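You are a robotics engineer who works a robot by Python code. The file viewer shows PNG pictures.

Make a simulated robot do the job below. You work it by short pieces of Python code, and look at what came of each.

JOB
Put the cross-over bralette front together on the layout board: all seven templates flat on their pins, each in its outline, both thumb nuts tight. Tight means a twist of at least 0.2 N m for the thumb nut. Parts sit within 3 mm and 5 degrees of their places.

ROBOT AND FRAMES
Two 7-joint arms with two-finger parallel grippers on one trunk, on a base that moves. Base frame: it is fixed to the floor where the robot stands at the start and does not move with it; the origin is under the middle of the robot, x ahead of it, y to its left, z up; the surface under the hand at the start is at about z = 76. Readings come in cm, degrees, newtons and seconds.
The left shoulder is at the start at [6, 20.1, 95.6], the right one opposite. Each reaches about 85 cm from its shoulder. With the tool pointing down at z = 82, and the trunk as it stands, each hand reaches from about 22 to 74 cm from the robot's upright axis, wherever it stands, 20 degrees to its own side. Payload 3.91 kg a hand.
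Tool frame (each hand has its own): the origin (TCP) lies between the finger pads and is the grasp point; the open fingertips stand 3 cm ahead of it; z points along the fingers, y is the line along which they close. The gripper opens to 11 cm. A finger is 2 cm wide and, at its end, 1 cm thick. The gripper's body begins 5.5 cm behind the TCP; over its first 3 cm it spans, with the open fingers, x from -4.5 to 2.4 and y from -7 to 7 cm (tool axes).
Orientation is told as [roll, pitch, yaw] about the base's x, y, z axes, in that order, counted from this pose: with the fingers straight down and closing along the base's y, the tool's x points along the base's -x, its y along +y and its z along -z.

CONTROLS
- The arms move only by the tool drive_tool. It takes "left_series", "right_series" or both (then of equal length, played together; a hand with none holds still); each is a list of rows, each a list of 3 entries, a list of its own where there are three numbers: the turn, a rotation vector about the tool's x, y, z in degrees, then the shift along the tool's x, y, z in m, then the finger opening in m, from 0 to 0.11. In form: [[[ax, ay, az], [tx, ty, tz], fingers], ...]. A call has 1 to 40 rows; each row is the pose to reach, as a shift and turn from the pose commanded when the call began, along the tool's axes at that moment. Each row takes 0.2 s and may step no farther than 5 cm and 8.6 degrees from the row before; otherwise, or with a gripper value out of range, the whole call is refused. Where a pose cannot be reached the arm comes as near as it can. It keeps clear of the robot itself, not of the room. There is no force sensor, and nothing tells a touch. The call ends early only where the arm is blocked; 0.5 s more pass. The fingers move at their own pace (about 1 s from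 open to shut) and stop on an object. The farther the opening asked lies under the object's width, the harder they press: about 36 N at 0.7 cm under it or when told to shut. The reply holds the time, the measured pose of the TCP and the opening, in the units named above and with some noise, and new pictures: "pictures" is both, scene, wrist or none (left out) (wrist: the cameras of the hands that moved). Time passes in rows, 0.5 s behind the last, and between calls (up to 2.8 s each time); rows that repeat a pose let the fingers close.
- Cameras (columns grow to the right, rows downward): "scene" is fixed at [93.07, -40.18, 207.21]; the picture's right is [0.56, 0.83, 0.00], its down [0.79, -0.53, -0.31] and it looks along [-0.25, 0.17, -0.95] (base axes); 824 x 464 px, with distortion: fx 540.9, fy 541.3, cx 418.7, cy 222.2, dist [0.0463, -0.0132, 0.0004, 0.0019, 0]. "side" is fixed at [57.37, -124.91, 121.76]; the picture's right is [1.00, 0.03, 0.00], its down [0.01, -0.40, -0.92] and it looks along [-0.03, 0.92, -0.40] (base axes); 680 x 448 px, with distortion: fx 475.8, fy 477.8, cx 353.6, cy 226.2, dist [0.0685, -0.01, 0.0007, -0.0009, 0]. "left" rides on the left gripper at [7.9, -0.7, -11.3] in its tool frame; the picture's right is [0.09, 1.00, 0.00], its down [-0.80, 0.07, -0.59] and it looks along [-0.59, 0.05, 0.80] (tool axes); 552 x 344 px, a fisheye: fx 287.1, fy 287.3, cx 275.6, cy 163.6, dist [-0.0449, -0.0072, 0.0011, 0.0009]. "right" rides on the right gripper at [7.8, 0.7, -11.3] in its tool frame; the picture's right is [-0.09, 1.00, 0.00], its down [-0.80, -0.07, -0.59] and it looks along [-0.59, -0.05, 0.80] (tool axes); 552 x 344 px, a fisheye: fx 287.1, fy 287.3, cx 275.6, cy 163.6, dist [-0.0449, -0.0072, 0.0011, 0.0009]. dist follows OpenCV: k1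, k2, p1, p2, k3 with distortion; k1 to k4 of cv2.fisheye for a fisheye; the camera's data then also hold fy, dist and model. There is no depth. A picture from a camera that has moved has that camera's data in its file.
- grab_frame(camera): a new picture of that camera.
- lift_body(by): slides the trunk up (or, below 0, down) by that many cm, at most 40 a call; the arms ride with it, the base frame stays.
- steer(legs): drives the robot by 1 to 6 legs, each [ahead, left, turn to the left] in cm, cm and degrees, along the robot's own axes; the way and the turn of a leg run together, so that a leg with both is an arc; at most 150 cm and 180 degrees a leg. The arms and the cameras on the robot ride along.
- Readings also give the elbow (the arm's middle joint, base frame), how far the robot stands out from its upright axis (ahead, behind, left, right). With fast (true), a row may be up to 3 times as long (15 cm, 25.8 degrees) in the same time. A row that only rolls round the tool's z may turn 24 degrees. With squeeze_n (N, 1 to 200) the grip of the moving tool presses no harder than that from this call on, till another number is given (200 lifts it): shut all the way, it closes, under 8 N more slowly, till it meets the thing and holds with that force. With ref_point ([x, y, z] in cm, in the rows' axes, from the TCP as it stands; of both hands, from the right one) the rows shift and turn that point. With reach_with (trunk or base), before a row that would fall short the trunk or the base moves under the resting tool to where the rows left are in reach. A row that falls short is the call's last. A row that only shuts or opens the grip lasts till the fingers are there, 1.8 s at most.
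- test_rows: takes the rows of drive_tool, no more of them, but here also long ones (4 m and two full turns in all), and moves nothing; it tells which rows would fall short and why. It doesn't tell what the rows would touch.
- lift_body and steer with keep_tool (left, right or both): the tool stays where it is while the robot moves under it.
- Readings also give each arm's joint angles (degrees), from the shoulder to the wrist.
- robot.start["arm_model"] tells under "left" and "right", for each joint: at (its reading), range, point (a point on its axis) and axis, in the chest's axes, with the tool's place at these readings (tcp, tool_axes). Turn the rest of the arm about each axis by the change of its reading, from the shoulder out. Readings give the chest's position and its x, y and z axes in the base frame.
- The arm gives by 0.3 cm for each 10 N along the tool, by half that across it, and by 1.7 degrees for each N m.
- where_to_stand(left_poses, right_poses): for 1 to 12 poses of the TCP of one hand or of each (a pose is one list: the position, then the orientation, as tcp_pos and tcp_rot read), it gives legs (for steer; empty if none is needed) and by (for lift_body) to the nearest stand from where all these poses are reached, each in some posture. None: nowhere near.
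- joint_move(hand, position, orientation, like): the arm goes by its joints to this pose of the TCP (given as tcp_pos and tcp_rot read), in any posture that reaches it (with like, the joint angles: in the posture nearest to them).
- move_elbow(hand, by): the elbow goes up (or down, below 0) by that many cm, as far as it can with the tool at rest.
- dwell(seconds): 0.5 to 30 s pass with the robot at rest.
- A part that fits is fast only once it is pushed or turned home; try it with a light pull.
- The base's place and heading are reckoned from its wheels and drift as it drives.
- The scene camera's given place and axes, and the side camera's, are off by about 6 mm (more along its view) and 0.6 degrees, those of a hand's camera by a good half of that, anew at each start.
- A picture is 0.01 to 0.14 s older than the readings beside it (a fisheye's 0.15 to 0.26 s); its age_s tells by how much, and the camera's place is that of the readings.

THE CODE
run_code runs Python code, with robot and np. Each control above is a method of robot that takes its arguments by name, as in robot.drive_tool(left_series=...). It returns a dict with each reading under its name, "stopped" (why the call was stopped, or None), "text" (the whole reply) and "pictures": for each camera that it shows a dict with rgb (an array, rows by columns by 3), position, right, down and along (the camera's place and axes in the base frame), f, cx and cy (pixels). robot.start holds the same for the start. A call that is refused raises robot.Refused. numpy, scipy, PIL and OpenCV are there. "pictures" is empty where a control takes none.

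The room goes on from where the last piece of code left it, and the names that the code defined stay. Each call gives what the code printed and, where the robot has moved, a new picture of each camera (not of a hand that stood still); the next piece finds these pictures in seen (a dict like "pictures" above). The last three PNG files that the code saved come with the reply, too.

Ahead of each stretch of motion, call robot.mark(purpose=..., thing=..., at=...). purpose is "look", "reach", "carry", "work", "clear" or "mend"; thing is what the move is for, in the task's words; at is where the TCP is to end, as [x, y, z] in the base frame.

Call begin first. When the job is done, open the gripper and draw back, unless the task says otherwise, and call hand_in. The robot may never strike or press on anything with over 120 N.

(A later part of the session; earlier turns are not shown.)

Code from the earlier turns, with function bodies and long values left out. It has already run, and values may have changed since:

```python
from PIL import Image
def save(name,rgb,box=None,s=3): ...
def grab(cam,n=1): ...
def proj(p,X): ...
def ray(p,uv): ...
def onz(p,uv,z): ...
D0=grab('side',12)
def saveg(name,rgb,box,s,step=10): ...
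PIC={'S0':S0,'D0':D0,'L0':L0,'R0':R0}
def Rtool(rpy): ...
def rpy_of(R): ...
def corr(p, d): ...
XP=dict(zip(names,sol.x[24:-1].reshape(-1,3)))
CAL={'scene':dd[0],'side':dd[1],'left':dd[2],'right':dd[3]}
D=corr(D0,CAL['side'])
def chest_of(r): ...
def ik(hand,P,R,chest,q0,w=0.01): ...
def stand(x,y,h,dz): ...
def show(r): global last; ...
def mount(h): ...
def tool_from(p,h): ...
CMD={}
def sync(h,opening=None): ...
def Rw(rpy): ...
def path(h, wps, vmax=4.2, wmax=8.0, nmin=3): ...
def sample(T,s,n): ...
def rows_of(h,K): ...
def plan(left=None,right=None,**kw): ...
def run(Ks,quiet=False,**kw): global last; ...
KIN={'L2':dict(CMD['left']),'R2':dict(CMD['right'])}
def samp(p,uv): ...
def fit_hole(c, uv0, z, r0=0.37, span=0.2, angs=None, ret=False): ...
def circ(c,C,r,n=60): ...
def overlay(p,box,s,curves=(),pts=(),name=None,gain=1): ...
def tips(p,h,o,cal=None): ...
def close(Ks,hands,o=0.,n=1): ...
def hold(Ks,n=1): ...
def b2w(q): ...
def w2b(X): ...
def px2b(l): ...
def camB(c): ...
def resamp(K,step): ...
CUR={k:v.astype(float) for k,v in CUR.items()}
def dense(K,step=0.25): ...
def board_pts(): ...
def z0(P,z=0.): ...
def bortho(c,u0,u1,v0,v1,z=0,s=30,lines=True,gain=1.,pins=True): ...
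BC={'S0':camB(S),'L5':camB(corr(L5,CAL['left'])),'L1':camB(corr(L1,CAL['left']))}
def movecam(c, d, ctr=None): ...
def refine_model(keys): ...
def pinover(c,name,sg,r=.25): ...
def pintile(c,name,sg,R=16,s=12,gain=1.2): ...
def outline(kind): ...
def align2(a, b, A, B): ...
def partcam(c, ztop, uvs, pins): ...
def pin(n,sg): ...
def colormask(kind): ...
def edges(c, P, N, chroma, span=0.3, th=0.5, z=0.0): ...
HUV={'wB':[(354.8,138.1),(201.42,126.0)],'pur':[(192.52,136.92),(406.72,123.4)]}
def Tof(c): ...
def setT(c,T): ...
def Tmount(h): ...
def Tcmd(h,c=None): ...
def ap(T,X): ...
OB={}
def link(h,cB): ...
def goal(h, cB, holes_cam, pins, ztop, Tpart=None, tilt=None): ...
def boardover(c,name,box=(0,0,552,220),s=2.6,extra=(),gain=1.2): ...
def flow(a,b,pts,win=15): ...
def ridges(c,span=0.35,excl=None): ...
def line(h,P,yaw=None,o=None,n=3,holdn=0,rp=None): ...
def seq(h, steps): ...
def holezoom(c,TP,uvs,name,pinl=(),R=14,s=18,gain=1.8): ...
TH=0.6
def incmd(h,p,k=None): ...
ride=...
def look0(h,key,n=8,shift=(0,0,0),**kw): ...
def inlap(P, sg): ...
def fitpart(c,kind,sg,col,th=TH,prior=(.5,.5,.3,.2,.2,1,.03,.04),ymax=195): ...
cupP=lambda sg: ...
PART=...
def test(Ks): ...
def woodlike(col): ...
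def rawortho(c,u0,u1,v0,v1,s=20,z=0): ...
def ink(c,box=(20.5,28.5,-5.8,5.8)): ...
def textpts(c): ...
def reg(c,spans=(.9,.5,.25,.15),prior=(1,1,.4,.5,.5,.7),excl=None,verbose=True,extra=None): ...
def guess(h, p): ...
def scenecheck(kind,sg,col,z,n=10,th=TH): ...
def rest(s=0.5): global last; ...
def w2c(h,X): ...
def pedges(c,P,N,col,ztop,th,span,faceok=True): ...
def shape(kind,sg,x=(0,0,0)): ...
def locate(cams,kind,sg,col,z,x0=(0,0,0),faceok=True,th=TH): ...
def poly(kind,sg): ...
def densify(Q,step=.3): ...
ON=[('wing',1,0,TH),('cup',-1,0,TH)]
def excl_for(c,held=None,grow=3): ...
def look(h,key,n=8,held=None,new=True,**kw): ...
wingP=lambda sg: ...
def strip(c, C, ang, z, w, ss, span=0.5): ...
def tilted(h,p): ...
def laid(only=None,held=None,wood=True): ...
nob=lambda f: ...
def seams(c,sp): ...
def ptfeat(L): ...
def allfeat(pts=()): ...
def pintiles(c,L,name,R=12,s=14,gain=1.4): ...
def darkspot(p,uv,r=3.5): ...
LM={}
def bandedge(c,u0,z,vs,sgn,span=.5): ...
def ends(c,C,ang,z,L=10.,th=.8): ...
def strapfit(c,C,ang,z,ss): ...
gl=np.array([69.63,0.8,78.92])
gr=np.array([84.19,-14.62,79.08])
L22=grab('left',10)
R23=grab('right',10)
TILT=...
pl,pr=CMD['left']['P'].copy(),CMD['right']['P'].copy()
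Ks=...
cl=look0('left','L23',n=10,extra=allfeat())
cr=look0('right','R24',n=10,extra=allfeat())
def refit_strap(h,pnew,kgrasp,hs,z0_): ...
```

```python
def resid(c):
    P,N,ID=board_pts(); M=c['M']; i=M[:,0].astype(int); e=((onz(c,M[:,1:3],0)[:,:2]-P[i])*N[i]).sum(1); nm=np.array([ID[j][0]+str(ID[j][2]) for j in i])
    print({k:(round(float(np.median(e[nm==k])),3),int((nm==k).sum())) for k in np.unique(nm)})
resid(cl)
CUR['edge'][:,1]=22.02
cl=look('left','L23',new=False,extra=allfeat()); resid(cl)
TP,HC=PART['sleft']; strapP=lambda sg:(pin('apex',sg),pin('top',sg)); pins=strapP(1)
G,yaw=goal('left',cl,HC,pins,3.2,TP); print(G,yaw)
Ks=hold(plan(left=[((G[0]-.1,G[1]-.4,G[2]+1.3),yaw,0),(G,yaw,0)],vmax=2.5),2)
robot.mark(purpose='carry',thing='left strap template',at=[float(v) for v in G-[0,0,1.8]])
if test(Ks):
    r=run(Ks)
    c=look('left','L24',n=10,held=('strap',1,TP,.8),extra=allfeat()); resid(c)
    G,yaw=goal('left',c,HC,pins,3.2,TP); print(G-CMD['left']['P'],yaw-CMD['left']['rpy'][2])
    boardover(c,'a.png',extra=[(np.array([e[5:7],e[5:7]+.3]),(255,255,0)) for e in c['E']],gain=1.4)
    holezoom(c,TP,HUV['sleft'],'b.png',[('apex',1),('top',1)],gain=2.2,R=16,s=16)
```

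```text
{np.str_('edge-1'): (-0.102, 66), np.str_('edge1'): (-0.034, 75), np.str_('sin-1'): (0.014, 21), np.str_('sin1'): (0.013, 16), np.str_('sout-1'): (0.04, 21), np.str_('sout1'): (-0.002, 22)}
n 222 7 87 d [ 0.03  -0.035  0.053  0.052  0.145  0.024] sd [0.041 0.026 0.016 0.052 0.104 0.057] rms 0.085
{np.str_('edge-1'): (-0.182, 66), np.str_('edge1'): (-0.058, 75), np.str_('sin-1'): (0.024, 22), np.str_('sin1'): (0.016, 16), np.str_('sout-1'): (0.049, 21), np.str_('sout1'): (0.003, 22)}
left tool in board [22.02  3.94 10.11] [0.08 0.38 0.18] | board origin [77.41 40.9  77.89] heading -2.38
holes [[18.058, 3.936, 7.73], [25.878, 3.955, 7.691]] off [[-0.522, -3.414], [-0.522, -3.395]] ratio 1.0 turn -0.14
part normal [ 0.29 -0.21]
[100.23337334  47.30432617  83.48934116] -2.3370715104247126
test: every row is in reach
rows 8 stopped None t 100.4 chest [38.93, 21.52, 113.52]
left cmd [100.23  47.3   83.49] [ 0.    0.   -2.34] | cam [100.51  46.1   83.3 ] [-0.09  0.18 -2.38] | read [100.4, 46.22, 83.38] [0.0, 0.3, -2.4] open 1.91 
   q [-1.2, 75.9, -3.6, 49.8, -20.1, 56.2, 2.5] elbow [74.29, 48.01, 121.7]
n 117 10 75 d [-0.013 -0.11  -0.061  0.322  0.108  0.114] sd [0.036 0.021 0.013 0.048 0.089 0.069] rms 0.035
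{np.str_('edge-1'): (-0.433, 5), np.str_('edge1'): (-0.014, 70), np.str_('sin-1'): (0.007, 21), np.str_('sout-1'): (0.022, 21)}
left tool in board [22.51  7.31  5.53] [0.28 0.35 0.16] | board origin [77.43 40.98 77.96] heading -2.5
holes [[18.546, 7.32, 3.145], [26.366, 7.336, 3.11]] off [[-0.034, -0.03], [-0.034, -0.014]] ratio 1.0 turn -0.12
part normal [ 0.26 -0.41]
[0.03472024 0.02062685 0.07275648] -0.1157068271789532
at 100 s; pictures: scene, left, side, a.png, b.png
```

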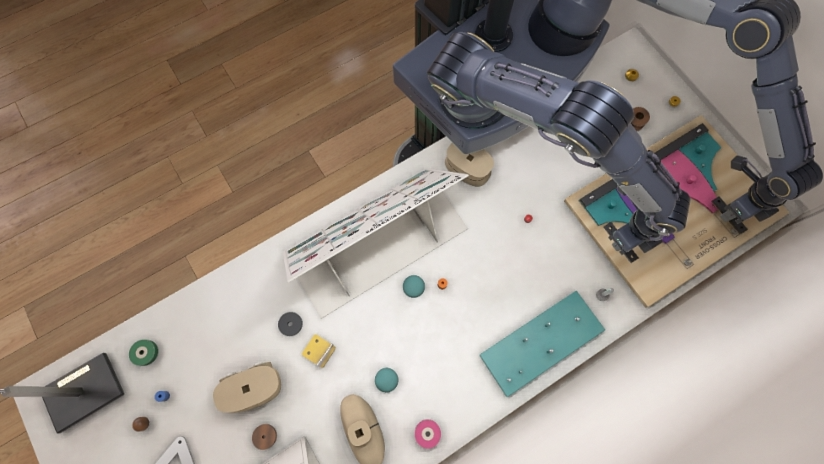

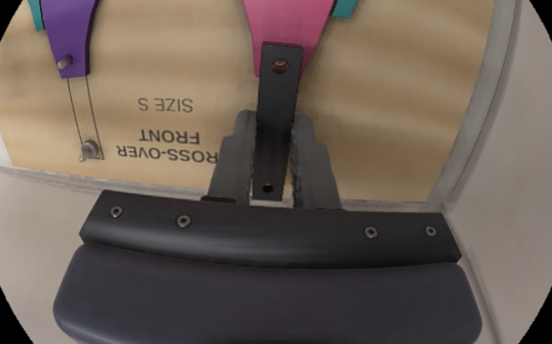

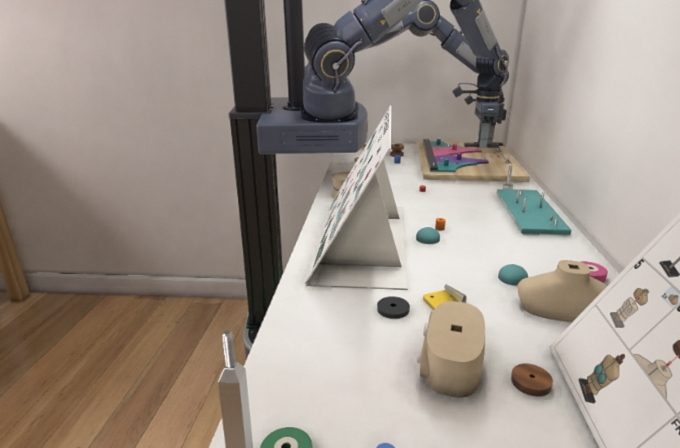

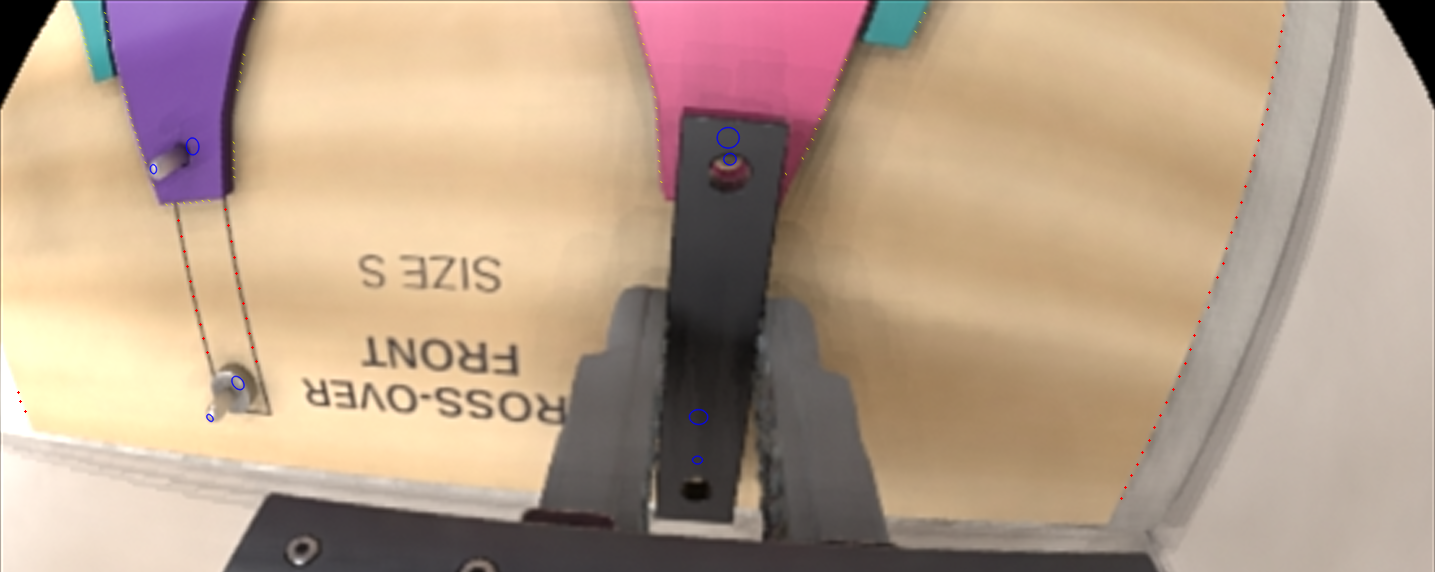

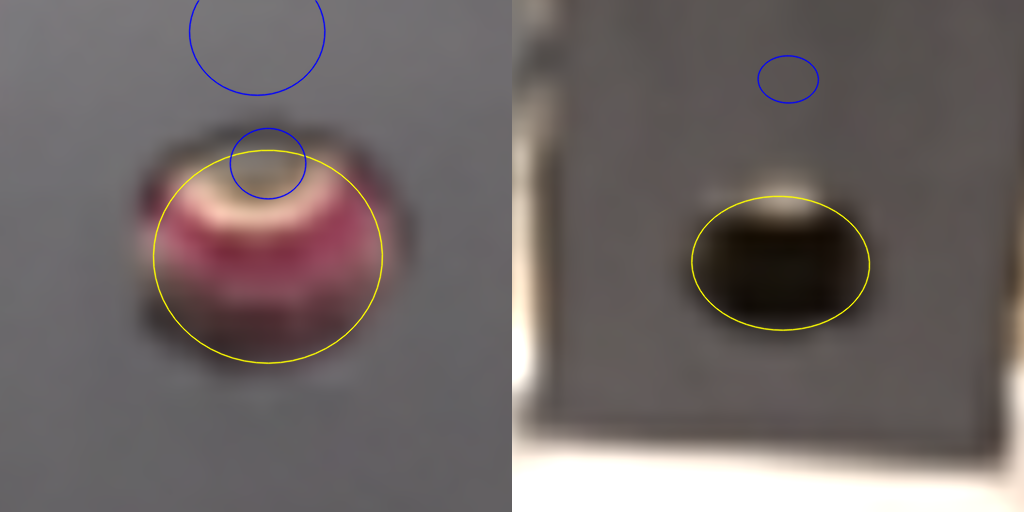

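```python
CUR['edge'][:,1]=21.9
p=CMD['left']['P'].copy()
r=run(line('left',p+[0.02,0.02,-1.78],None,n=5,holdn=2))
c=look('left','L25',n=8,held=('strap',1,TP,.8),extra=allfeat())
G,yaw=goal('left',c,HC,pins,1.4,TP); print(G-CMD['left']['P'],yaw-CMD['left']['rpy'][2])
holezoom(c,TP,HUV['sleft'],'b.png',[('apex',1),('top',1)],gain=1.8,R=16,s=16)
```

```text
rows 7 stopped None t 101.9 chest [38.93, 21.51, 113.52]
left cmd [100.25  47.32  81.71] [ 0.    0.   -2.34] | cam [100.42  46.16  81.73] [ 0.07  0.16 -2.38] | read [100.39, 46.28, 81.81] [-0.1, 0.3, -2.3] open 1.91 
   q [-0.6, 78.0, -3.7, 48.5, -20.2, 55.3, 2.3] elbow [74.7, 48.22, 120.43]
n 113 10 65 d [ 0.052  0.025  0.075  0.105  0.086 -0.049] sd [0.033 0.018 0.012 0.043 0.084 0.069] rms 0.028
left tool in board [22.56  7.37  3.81] [0.09 0.32 0.11] | board origin [77.4  40.92 77.9 ] heading -2.45
holes [[18.602, 7.375, 1.427], [26.422, 7.384, 1.396]] off [[0.022, 0.025], [0.022, 0.034]] ratio 1.0 turn -0.07
part normal [ 0.23 -0.22]
[-0.0234438  -0.02833718 -0.01129268] -0.06794165558211063
at 102 s; pictures: scene, left, side, b.png
```

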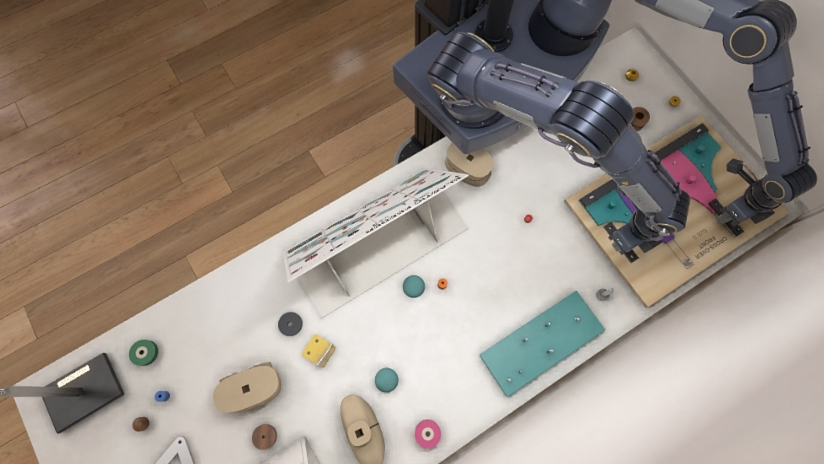

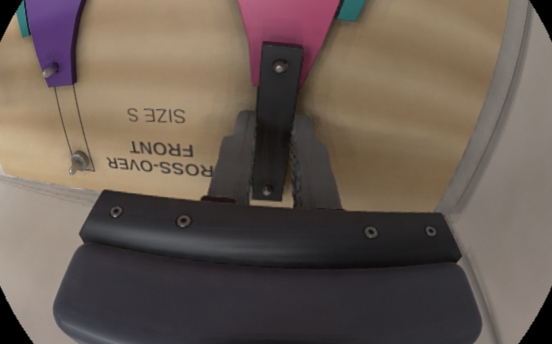

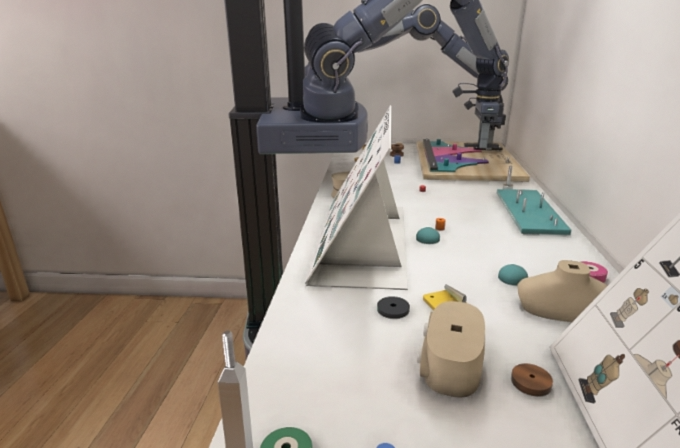

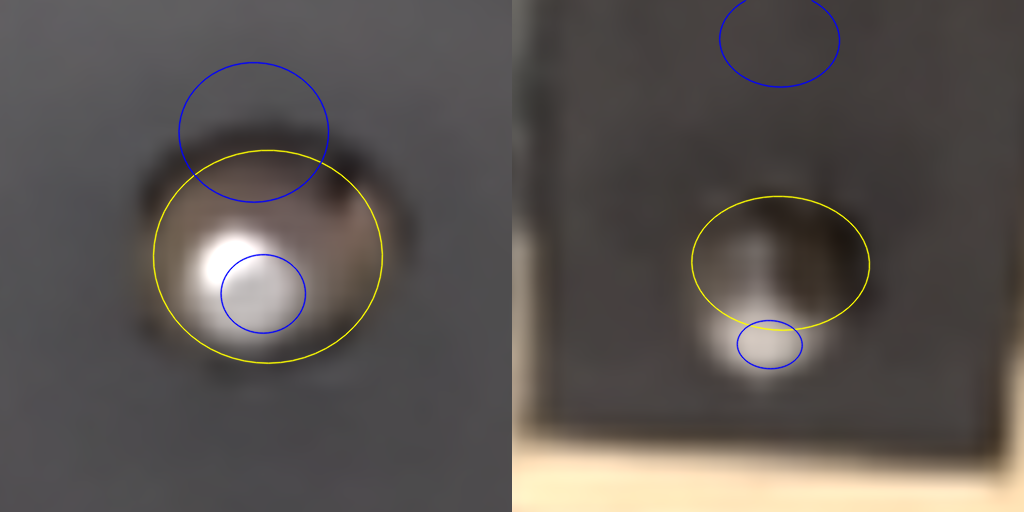

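```python
p=CMD['left']['P'].copy()
robot.mark(purpose='clear',thing='left strap template',at=[84,49.5,92])
r=run({'left':np.r_[p,CMD['left']['rpy'],3.8][None]})
ON.append(('strap',1,TH,1.4))
TP,HC=PART['sright']; pins=strapP(-1)
G,yaw=goal('right',BC['R24'],HC,pins,3.25,TP); yaw-=0.3; print(G,yaw)
KL=plan(left=[(p+[-.2,0,4],-1,3.9),((92,48.5,90.5),25,4.2),((84,49.5,92),60,4.4)])['left']
KR=plan(right=[((G[0]-1.5,G[1]-2.5,G[2]+3.2),yaw,0),(G,yaw,0)],vmax=3.2)['right']; print(len(KL),len(KR))
n=len(KR)+5; n=max(n,len(KL))
KR=np.vstack([np.r_[CMD['right']['P'],CMD['right']['rpy'],0][None].repeat(n-len(KR),0),KR]); KL=np.vstack([KL,KL[-1:].repeat(n-len(KL),0)])
Ks=hold({'left':KL,'right':KR},2)
robot.mark(purpose='carry',thing='right strap template',at=[float(v) for v in G-[0,0,1.8]])
if test(Ks):
    r=run(Ks)
    c=look('right','R25',n=10,held=('strap',-1,TP,.8),extra=allfeat(),spans=(.5,.25,.12)); resid(c)
    G,yaw=goal('right',c,HC,pins,3.0,TP); print(G-CMD['right']['P'],yaw-CMD['right']['rpy'][2])
    boardover(c,'a.png',extra=[(np.array([e[5:7],e[5:7]+.3]),(255,255,0)) for e in c['E']],gain=1.1)
    holezoom(c,TP,HUV['sright'],'b.png',[('apex',-1),('top',-1)],gain=1.8,R=16,s=16)
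```

```text
rows 1 stopped None t 102.7 chest [38.93, 21.52, 113.52]
left cmd [100.25  47.32  81.71] [ 0.    0.   -2.34] | cam [100.39  46.15  81.74] [ 0.05  0.22 -2.37] | read [100.35, 46.28, 81.82] [0.0, 0.5, -2.3] open 3.78 
   q [-0.6, 78.0, -3.7, 48.5, -20.2, 55.3, 2.3] elbow [74.7, 48.22, 120.43]
right tool in board [ 14.22 -21.96  12.27] [-0.16 -0.1  -0.52] | board origin [77.84 40.63 77.73] heading -1.68
holes [[10.315, -21.865, 9.69], [18.135, -21.909, 9.685]] off [[-8.265, -14.515], [-8.265, -14.559]] ratio 1.0 turn 0.32
part normal [0.03 0.19]
[100.0910574   32.54923282  83.56249131] -2.17829388722509
12 9
test: every row is in reach
rows 16 stopped None t 106.0 chest [38.97, 21.64, 113.58]
left cmd [84.  49.5 92. ] [ 0.  0. 60.] | cam [84.31 48.58 92.08] [ 0.23  0.24 60.05] | read [84.17, 48.48, 92.18] [0.2, 0.5, 60.1] open 4.35 
   q [-13.8, 46.0, -21.8, 98.7, -7.3, 37.3, 57.2] elbow [65.3, 47.51, 137.51]
right cmd [100.09  32.55  83.56] [ 0.    0.   -2.18] | cam [100.1   31.45  83.5 ] [ 0.02  0.19 -2.55] | read [100.16, 31.45, 83.25] [0.0, 0.3, -2.7] open 1.88 
   q [-17.3, 87.0, 1.2, 39.2, -23.0, 62.2, 39.4] elbow [77.77, 14.7, 118.95]
n 79 10 69 d [ 0.074 -0.017 -0.145  0.062 -0.163  0.184] sd [0.04  0.022 0.015 0.051 0.098 0.072] rms 0.036
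{np.str_('edge-1'): (0.011, 69), np.str_('edge1'): (0.037, 10)}
right tool in board [22.59 -7.4   5.71] [ 0.07  0.08 -0.31] | board origin [77.75 40.68 77.86] heading -1.87
holes [[18.681, -7.31, 3.142], [26.501, -7.326, 3.113]] off [[0.101, 0.04], [0.101, 0.024]] ratio 1.0 turn 0.11
part normal [ 0.22 -0.04]
[-0.10168667 -0.02851152 -0.12744798] 0.11499822150159877
at 106 s; pictures: scene, right, left, side, a.png, b.png
```

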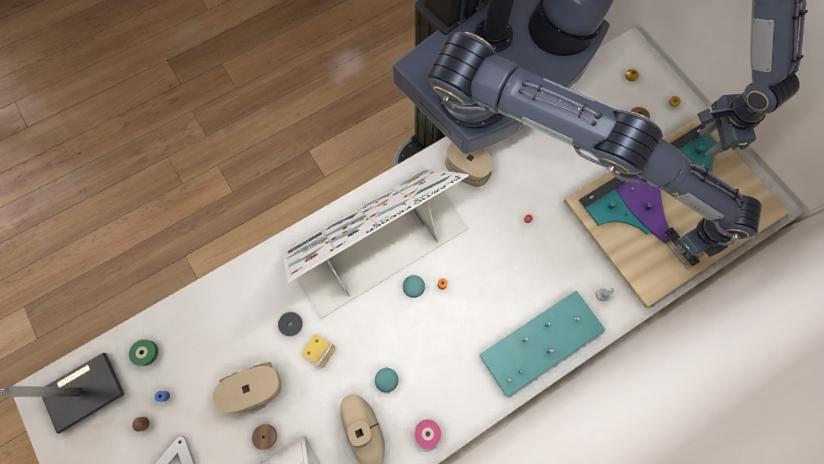

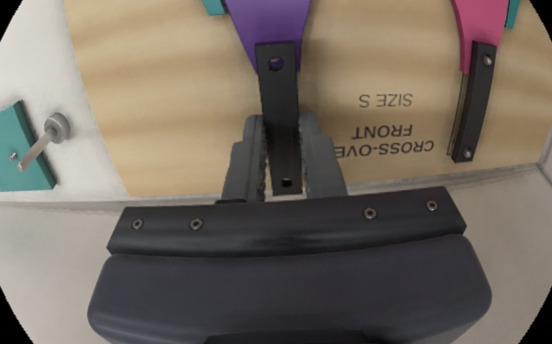

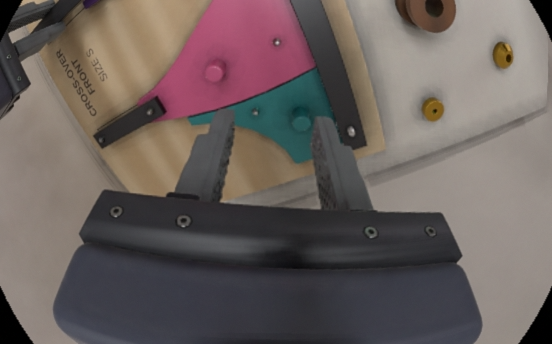

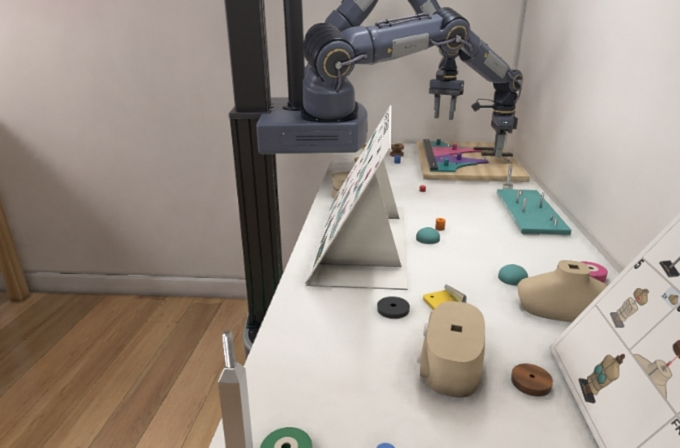

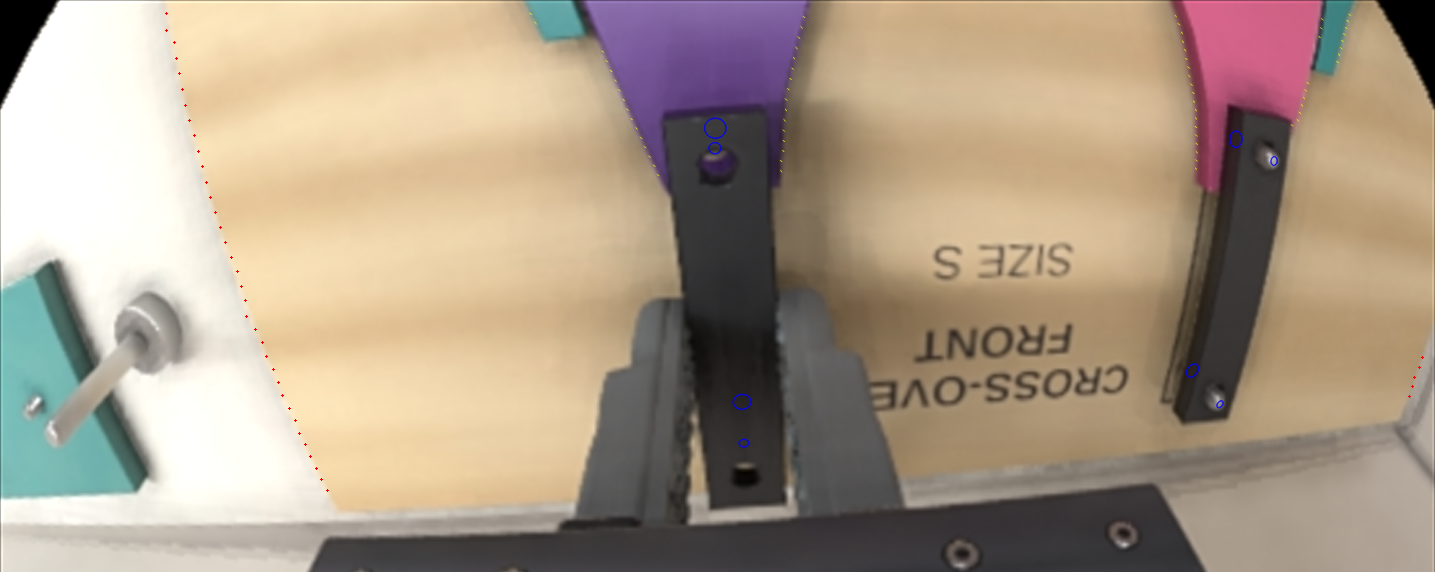

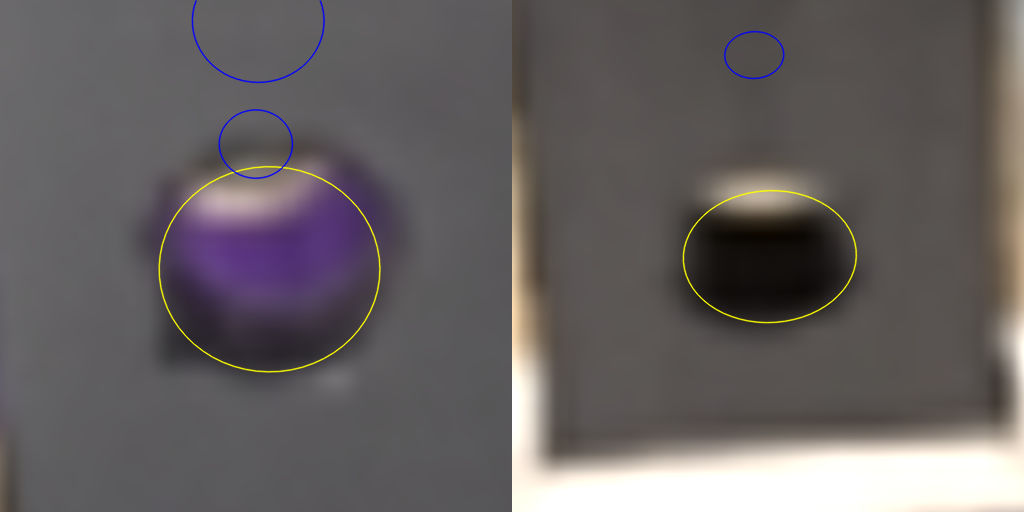

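```python
p=CMD['right']['P'].copy(); g0=p+[-0.08,-0.02,-.15]; y=CMD['right']['rpy'][2]+0.1
r=run(seq('right',[(g0,y,None,2),(g0-[0,0,1.63],y,None,5),(g0-[0,0,1.63],y,None,1)]))
c=look('right','R26',n=8,held=('strap',-1,TP,.8),extra=allfeat())
G,yaw=goal('right',c,HC,pins,1.4,TP); print(G-CMD['right']['P'],yaw-CMD['right']['rpy'][2])
holezoom(c,TP,HUV['sright'],'b.png',[('apex',-1),('top',-1)],gain=1.6,R=16,s=16)
cl=look('left','L26',n=10,extra=allfeat())
saveg('a.png',cl['rgb'],(300,0,552,220),5,10); saveg('c.png',D0['rgb'],(470,0,560,180),6,10);
```

```text
rows 8 stopped None t 107.8 chest [38.96, 21.64, 113.58]
right cmd [100.01  32.53  81.78] [ 0.    0.   -2.08] | cam [100.17  31.39  81.64] [-0.02  0.   -2.57] | read [100.01, 31.54, 81.56] [0.0, 0.1, -2.6] open 1.88 
   q [-16.9, 89.1, 0.9, 38.0, -23.1, 61.0, 39.3] elbow [77.97, 15.12, 117.34]
n 71 10 75 d [-0.012 -0.026  0.01   0.108 -0.113 -0.09 ] sd [0.037 0.02  0.013 0.05  0.094 0.07 ] rms 0.02
right tool in board [22.52 -7.44  3.95] [ 0.1  -0.06 -0.3 ] | board origin [77.73 40.66 77.83] heading -1.78
holes [[18.618, -7.35, 1.377], [26.438, -7.364, 1.367]] off [[0.038, 0.0], [0.038, -0.014]] ratio 1.0 turn 0.11
part normal [ 0.07 -0.07]
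[-0.03772412  0.00784587  0.02773395] 0.10524122247441059
n 118 11 141 d [-0.216  0.353  0.032  0.039 -0.268 -0.223] sd [0.046 0.049 0.033 0.099 0.095 0.04 ] rms 0.045
at 108 s; pictures: scene, right, side, b.png, a.png, c.png
```

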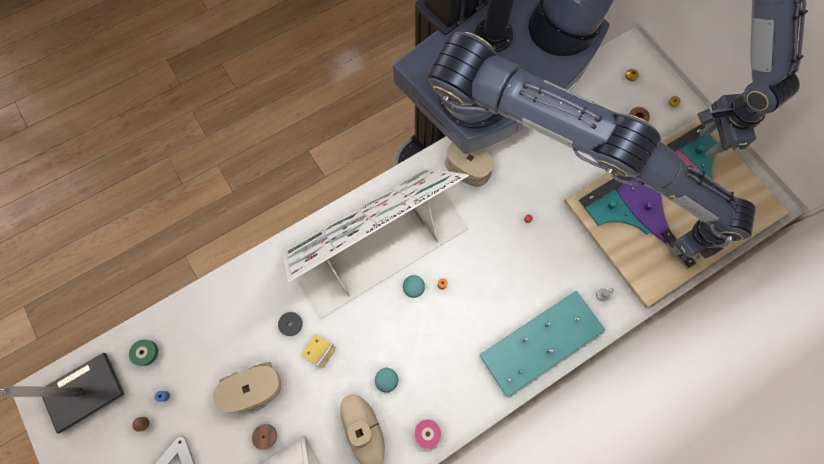

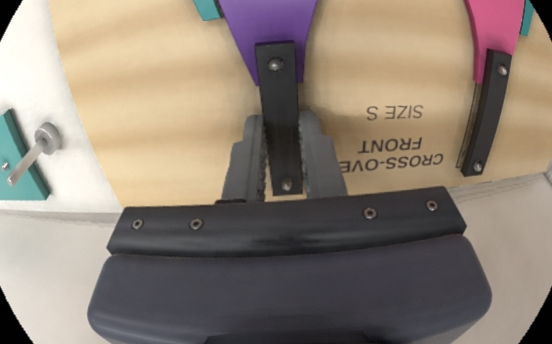

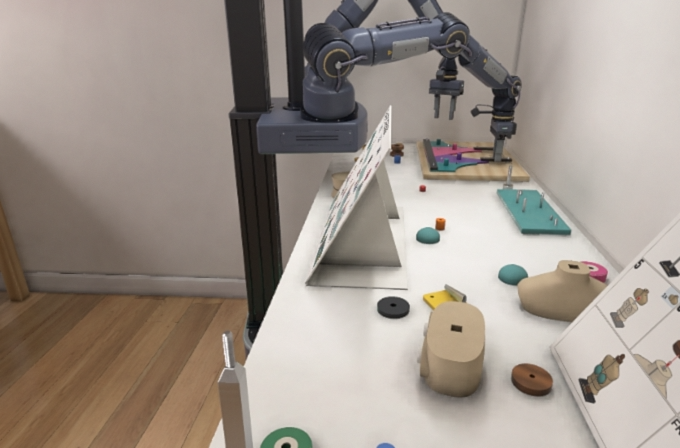

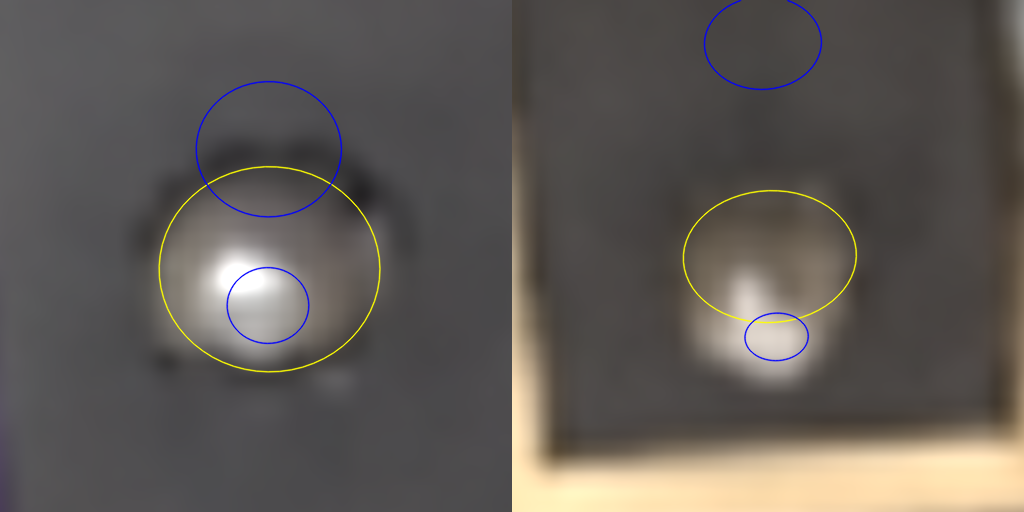

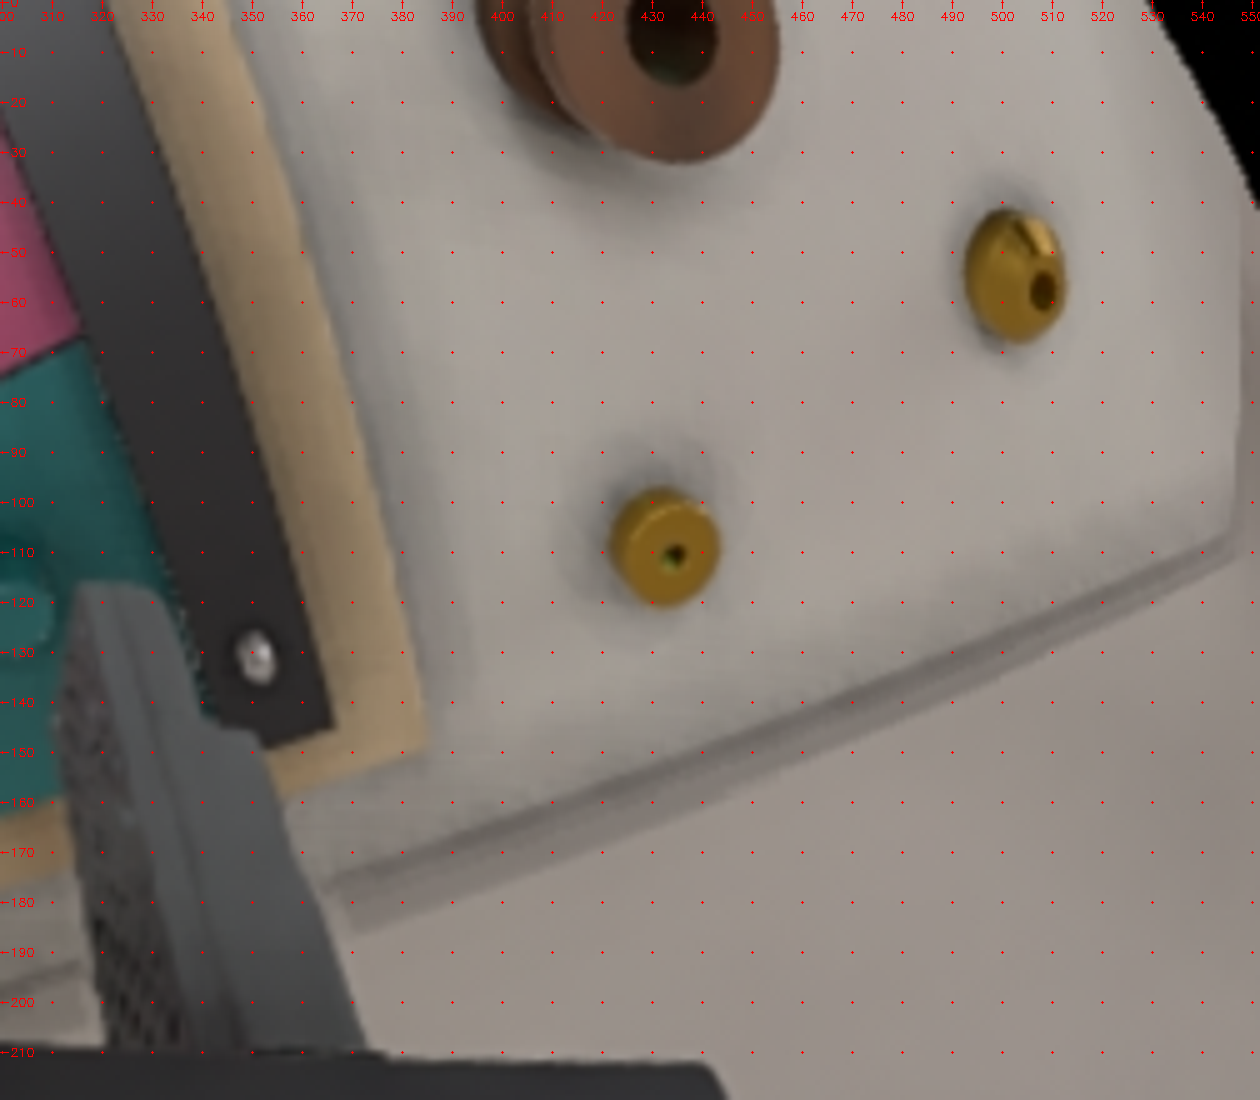

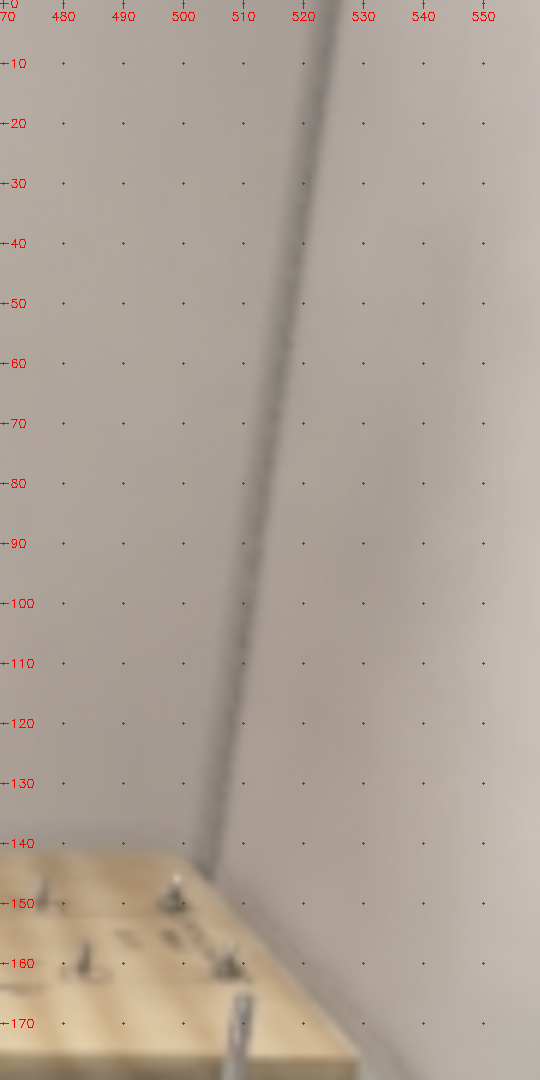

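```python
def vplane(c,uvs):
    w=ray(c,uvs); d=w[:,:2]/np.linalg.norm(w[:,:2],axis=1,keepdims=True); return c['position'][:2],d
Db=camB(D)
for nm,c_,uv in (('side',Db,[(524.5,0),(514,72),(504.3,140)]),('scene',BC['S0'],[(808,211.5),(822,206.5)]),('L24',BC['L24'],[(448,217),(470,260),(490,305)])):
    o,d=vplane(c_,uv); print(nm,o.round(1),d.round(4).tolist())
def meet(a,b):
    o1,d1=a;o2,d2=b; d1=d1.mean(0);d2=d2.mean(0); t=np.linalg.solve(np.c_[d1,-d2],o2-o1); return o1+t[0]*d1
A=vplane(Db,[(524.5,0),(514,72),(504.3,140)]); B=vplane(BC['S0'],[(808,211.5),(822,206.5)]); C_=vplane(BC['L24'],[(448,217),(470,260),(490,305)])
print('corner',meet(A,B),meet(A,C_))
print('table edge',onz(cl,[(366,175),(450,143),(540,107)],-1.8).round(2))
print('baseboard',w2b(np.array([[37,66.3,0],[56.3,66.4,0],[4.5,68.2,0],[-35.9,68.8,0]])).round(1))
c=BC['L9']; a=overlay(c,(455,82,501,130),14,[circ(c,[-9.2,19.5,-.6],1.25),circ(c,[-9.2,19.5,-1.8],1.25),circ(c,[-9.2,19.5,-.6],.3)],gain=1.6)
c=BC['R19']; X=w2b(XP['nut1']); b=overlay(c,(507,48,553,96),14,[circ(c,X,1.25),circ(c,[X[0],X[1],-1.8],1.25)],gain=1.1)
Image.fromarray(np.hstack([a,b])).save('a.png'); save('b.png',PIC['L24']['rgb'],(400,150,552,344),4)
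```

```text
side [ -13.3 -165.1] [[0.2343, 0.9722], [0.2338, 0.9723], [0.2331, 0.9725]]
scene [ 18.1 -78.5] [[0.1319, 0.9913], [0.1348, 0.9909]]
L24 [14.5  6.6] [[0.6599, 0.7514], [0.6574, 0.7535], [0.6534, 0.7571]]
corner [31.61086548 21.90090821] [33.04296955 27.85807901]
table edge [[  0.59  26.2   -1.8 ]
 [-11.78  25.78  -1.8 ]
 [-31.38  25.74  -1.8 ]]
baseboard [[ -42.    24.9  -77.8]
 [ -22.7   25.8  -77.8]
 [ -74.6   25.4  -77.8]
 [-114.9   24.2  -77.8]]
at 108 s; pictures: a.png, b.png
```

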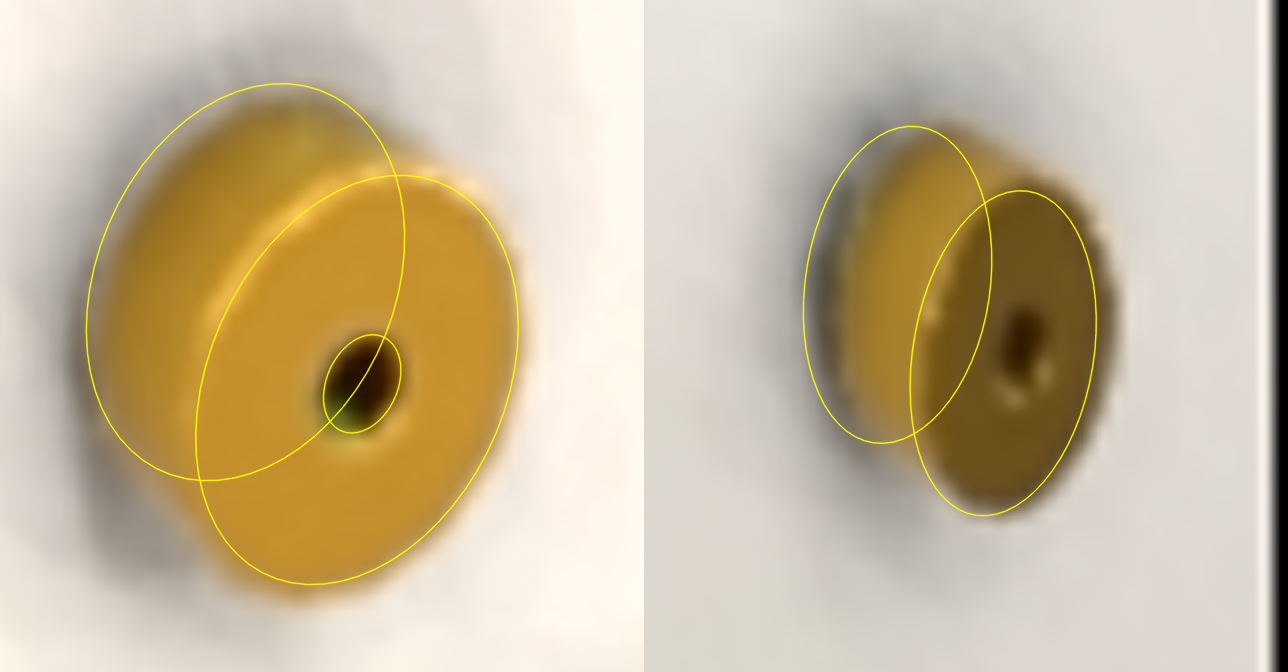

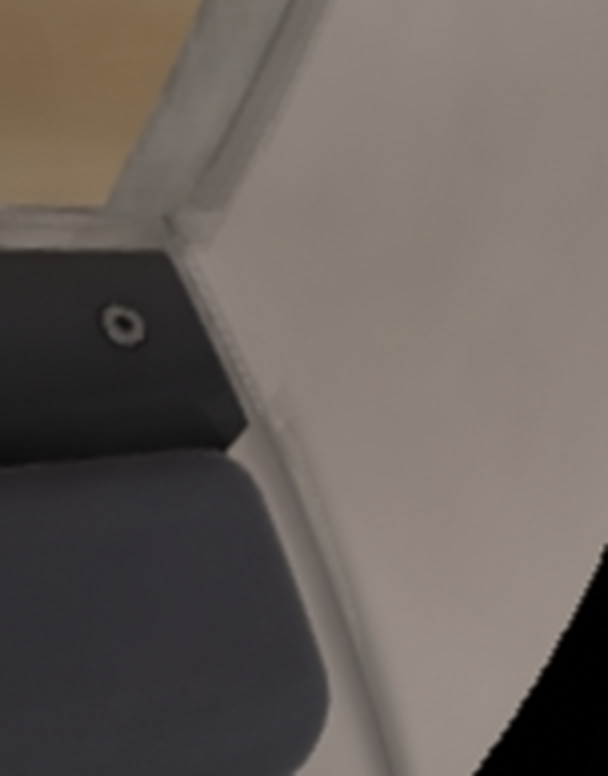

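```python
p=CMD['right']['P'].copy()
robot.mark(purpose='clear',thing='right strap template',at=[88,23,92])
r=run({'right':np.r_[p,CMD['right']['rpy'],3.8][None]})
ON.append(('strap',-1,TH,1.4))
Ks=plan(right=[(p+[-.2,-.1,4],-1,3.9),((94,28,90.5),22,4.2),((87,23,92),52,4.4)])
if test(Ks):
    r=run(Ks)
    if not r['stopped']:
        robot.mark(purpose='reach',thing='the two thumb nuts',at=[54.2,37.4,79.3])
        b0=np.array(r['robot x, y, heading']); r=robot.steer(legs=[[-14.0,-7.6,-7.2]]); show(r); b1=np.array(r['robot x, y, heading']); ride(b0,b1); rest(1.0); print(CMD,last['left_tcp_pos'],last['right_tcp_pos'])
```

```text
rows 1 stopped None t 108.6 chest [38.97, 21.65, 113.58]
right cmd [100.01  32.53  81.78] [ 0.    0.   -2.08] | cam [99.87 31.46 81.57] [-0.05  0.05 -2.61] | read [100.09, 31.64, 81.47] [-0.1, 0.1, -2.6] open 3.79 
   q [-17.0, 89.3, 0.8, 37.9, -23.1, 61.0, 39.4] elbow [77.95, 15.18, 117.16]
test: every row is in reach
rows 11 stopped None t 111.6 chest [38.94, 21.6, 113.59]
right cmd [87. 23. 92.] [ 0.  0. 52.] | cam [87.08 21.77 91.88] [ 0.37  0.3  51.64] | read [87.09, 21.97, 91.84] [0.4, 0.5, 51.6] open 4.38 
   q [-11.4, 54.1, 8.9, 93.4, -37.7, 46.3, 2.2] elbow [73.96, 3.69, 134.09]
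stopped None | time 113.4 | left_tcp_pos [74.03, 33.91, 92.14] | left_tcp_rot [0.2, 0.3, 52.6] | left_opening 4.35 | left_joint angles [-13.8, 46.0, -21.8, 98.6, -7.3, 37.3, 57.2] | left_elbow [54.82, 35.61, 137.55] | right_tcp_pos [73.36, 7.15, 91.84] | right_tcp_rot [0.3, 0.3, 44.0] | right_opening 4.38 | right_joint angles [-11.4, 53.9, 8.9, 93.6, -37.7, 46.1, 2.3] | right_elbow [58.04, -9.21, 134.23] | robot x, y, heading [25.01, 13.04, -0.6] | chest position [25.56, 12.99, 113.56] | stands out [54.5, 28.7, 28.8, 28.7] | 
{'left': {'P': array([73.83219722, 34.41180289, 92.        ]), 'rpy': array([ 0. ,  0. , 52.2]), 'o': np.float64(4.4)}, 'right': {'P': array([73.20797807,  7.7498384 , 92.        ]), 'rpy': array([ 0. ,  0. , 44.2]), 'o': np.float64(4.4)}} [74.06, 33.94, 92.13] [73.41, 7.18, 91.81]
at 114 s; pictures: scene, right, left, side
```

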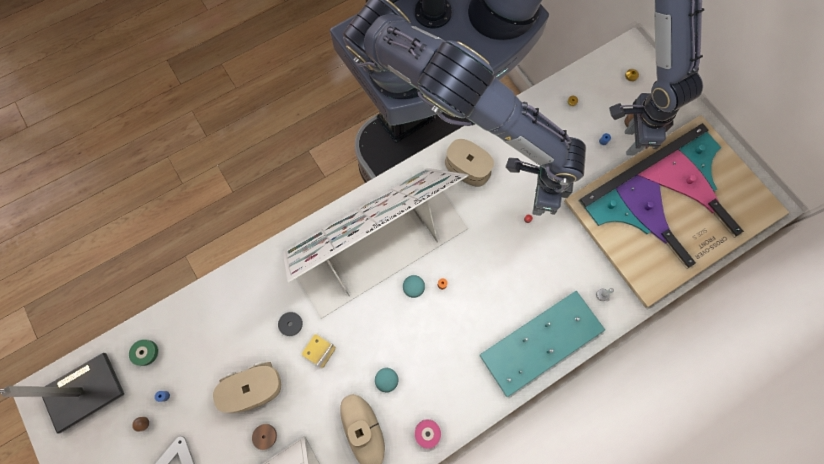

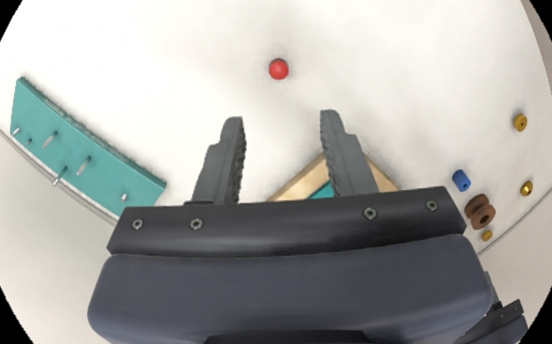

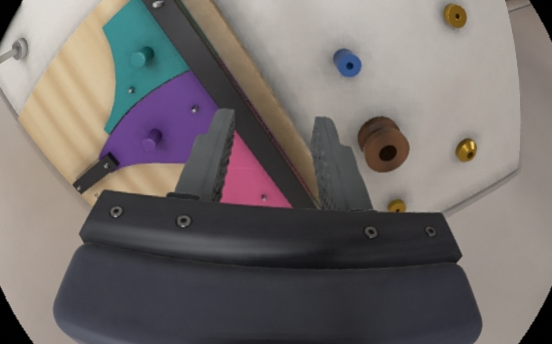

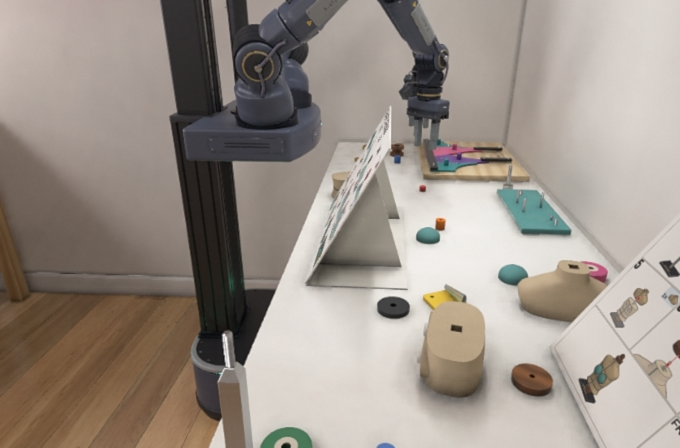

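```python
p=grab('left',10); PIC['L27']=p; KIN['L27']=dict(CMD['left']); g=camB(corr(p,CAL['left']))
BC['L27']=reg(g,spans=(.6,.4,.25,.15),prior=(.6,.6,.3,.2,.2,.5),excl=excl_for(g),extra=allfeat()); cl=BC['L27']; link('left',cl)
boardover(cl,'a.png',extra=[(np.array([e[5:7],e[5:7]+.3]),(255,255,0)) for e in cl['E']],gain=1.4)
n1=onz(cl,darkspot(cl,proj(cl,w2b(XP['nut1'])),3),-.6)[0]; print('nut1',n1,'nut2',LM['nut2'])
Rp=grab('right',4)
dL=CMD['left']['P']-(np.array(last['left_tcp_pos'])+tool_from(p,'left')[0])/2; dR=CMD['right']['P']-(np.array(last['right_tcp_pos'])+tool_from(Rp,'right')[0])/2; print(dL,dR)
OB['right']=OB['left'].copy(); OB['right'][:3,3]+=dR-dL
cs=setT(grab('scene',12),Tof(BC['S0'])); Image.fromarray(bortho(cs,-3,30,-23,23,z=1.4)).save('b.png')
hL=ap(OB['left'],[-9.2,19.45,5.8]); hR=ap(OB['right'],[n1[0],n1[1],5.8]); print(hL,hR)
Ks=hold(plan(left=[((71,50,90.5),78,4.4),(hL,88,4.4)],right=[((59,27,90.5),78,4.4),(hR,90,4.4)],vmax=3.6),2); test(Ks)
ch=chest_of(last); print(ik('left',hL,Rtool([0,0,88]),ch,last['left_joint angles']),ik('right',hR,Rtool([0,0,90]),ch,last['right_joint angles']))
```

```text
n 88 0 149 d [-0.05   0.049  0.097  0.148  0.034 -0.124] sd [0.068 0.072 0.068 0.126 0.158 0.078] rms 0.065
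left tool in board [-3.66 -5.82 14.33] [ 0.36  0.18 54.96] | board origin [77.77 40.05 77.67] heading -2.76
nut1 [-23.94682671  -3.11823564  -0.6       ] nut2 [-9.2  19.5  -0.65]
[-0.20403048  0.5046285  -0.0726132 ] [-0.15798582  0.61006599  0.16045762]
[69.51703657 59.91750263 83.47257591] [53.74794085 38.19004081 83.70564673]
test: every row is in reach
(array([ 22.,  51., -24.,  86.,   3.,  33.,  50.]), 0.01, array([ 56.1,  49.5, 130.1])) (array([-51.,  84.,  15.,  75., -38.,  46.,  -3.]), 0.01, array([ 52.7,  15.9, 126. ]))
at 114 s; pictures: scene, side, a.png, b.png
```

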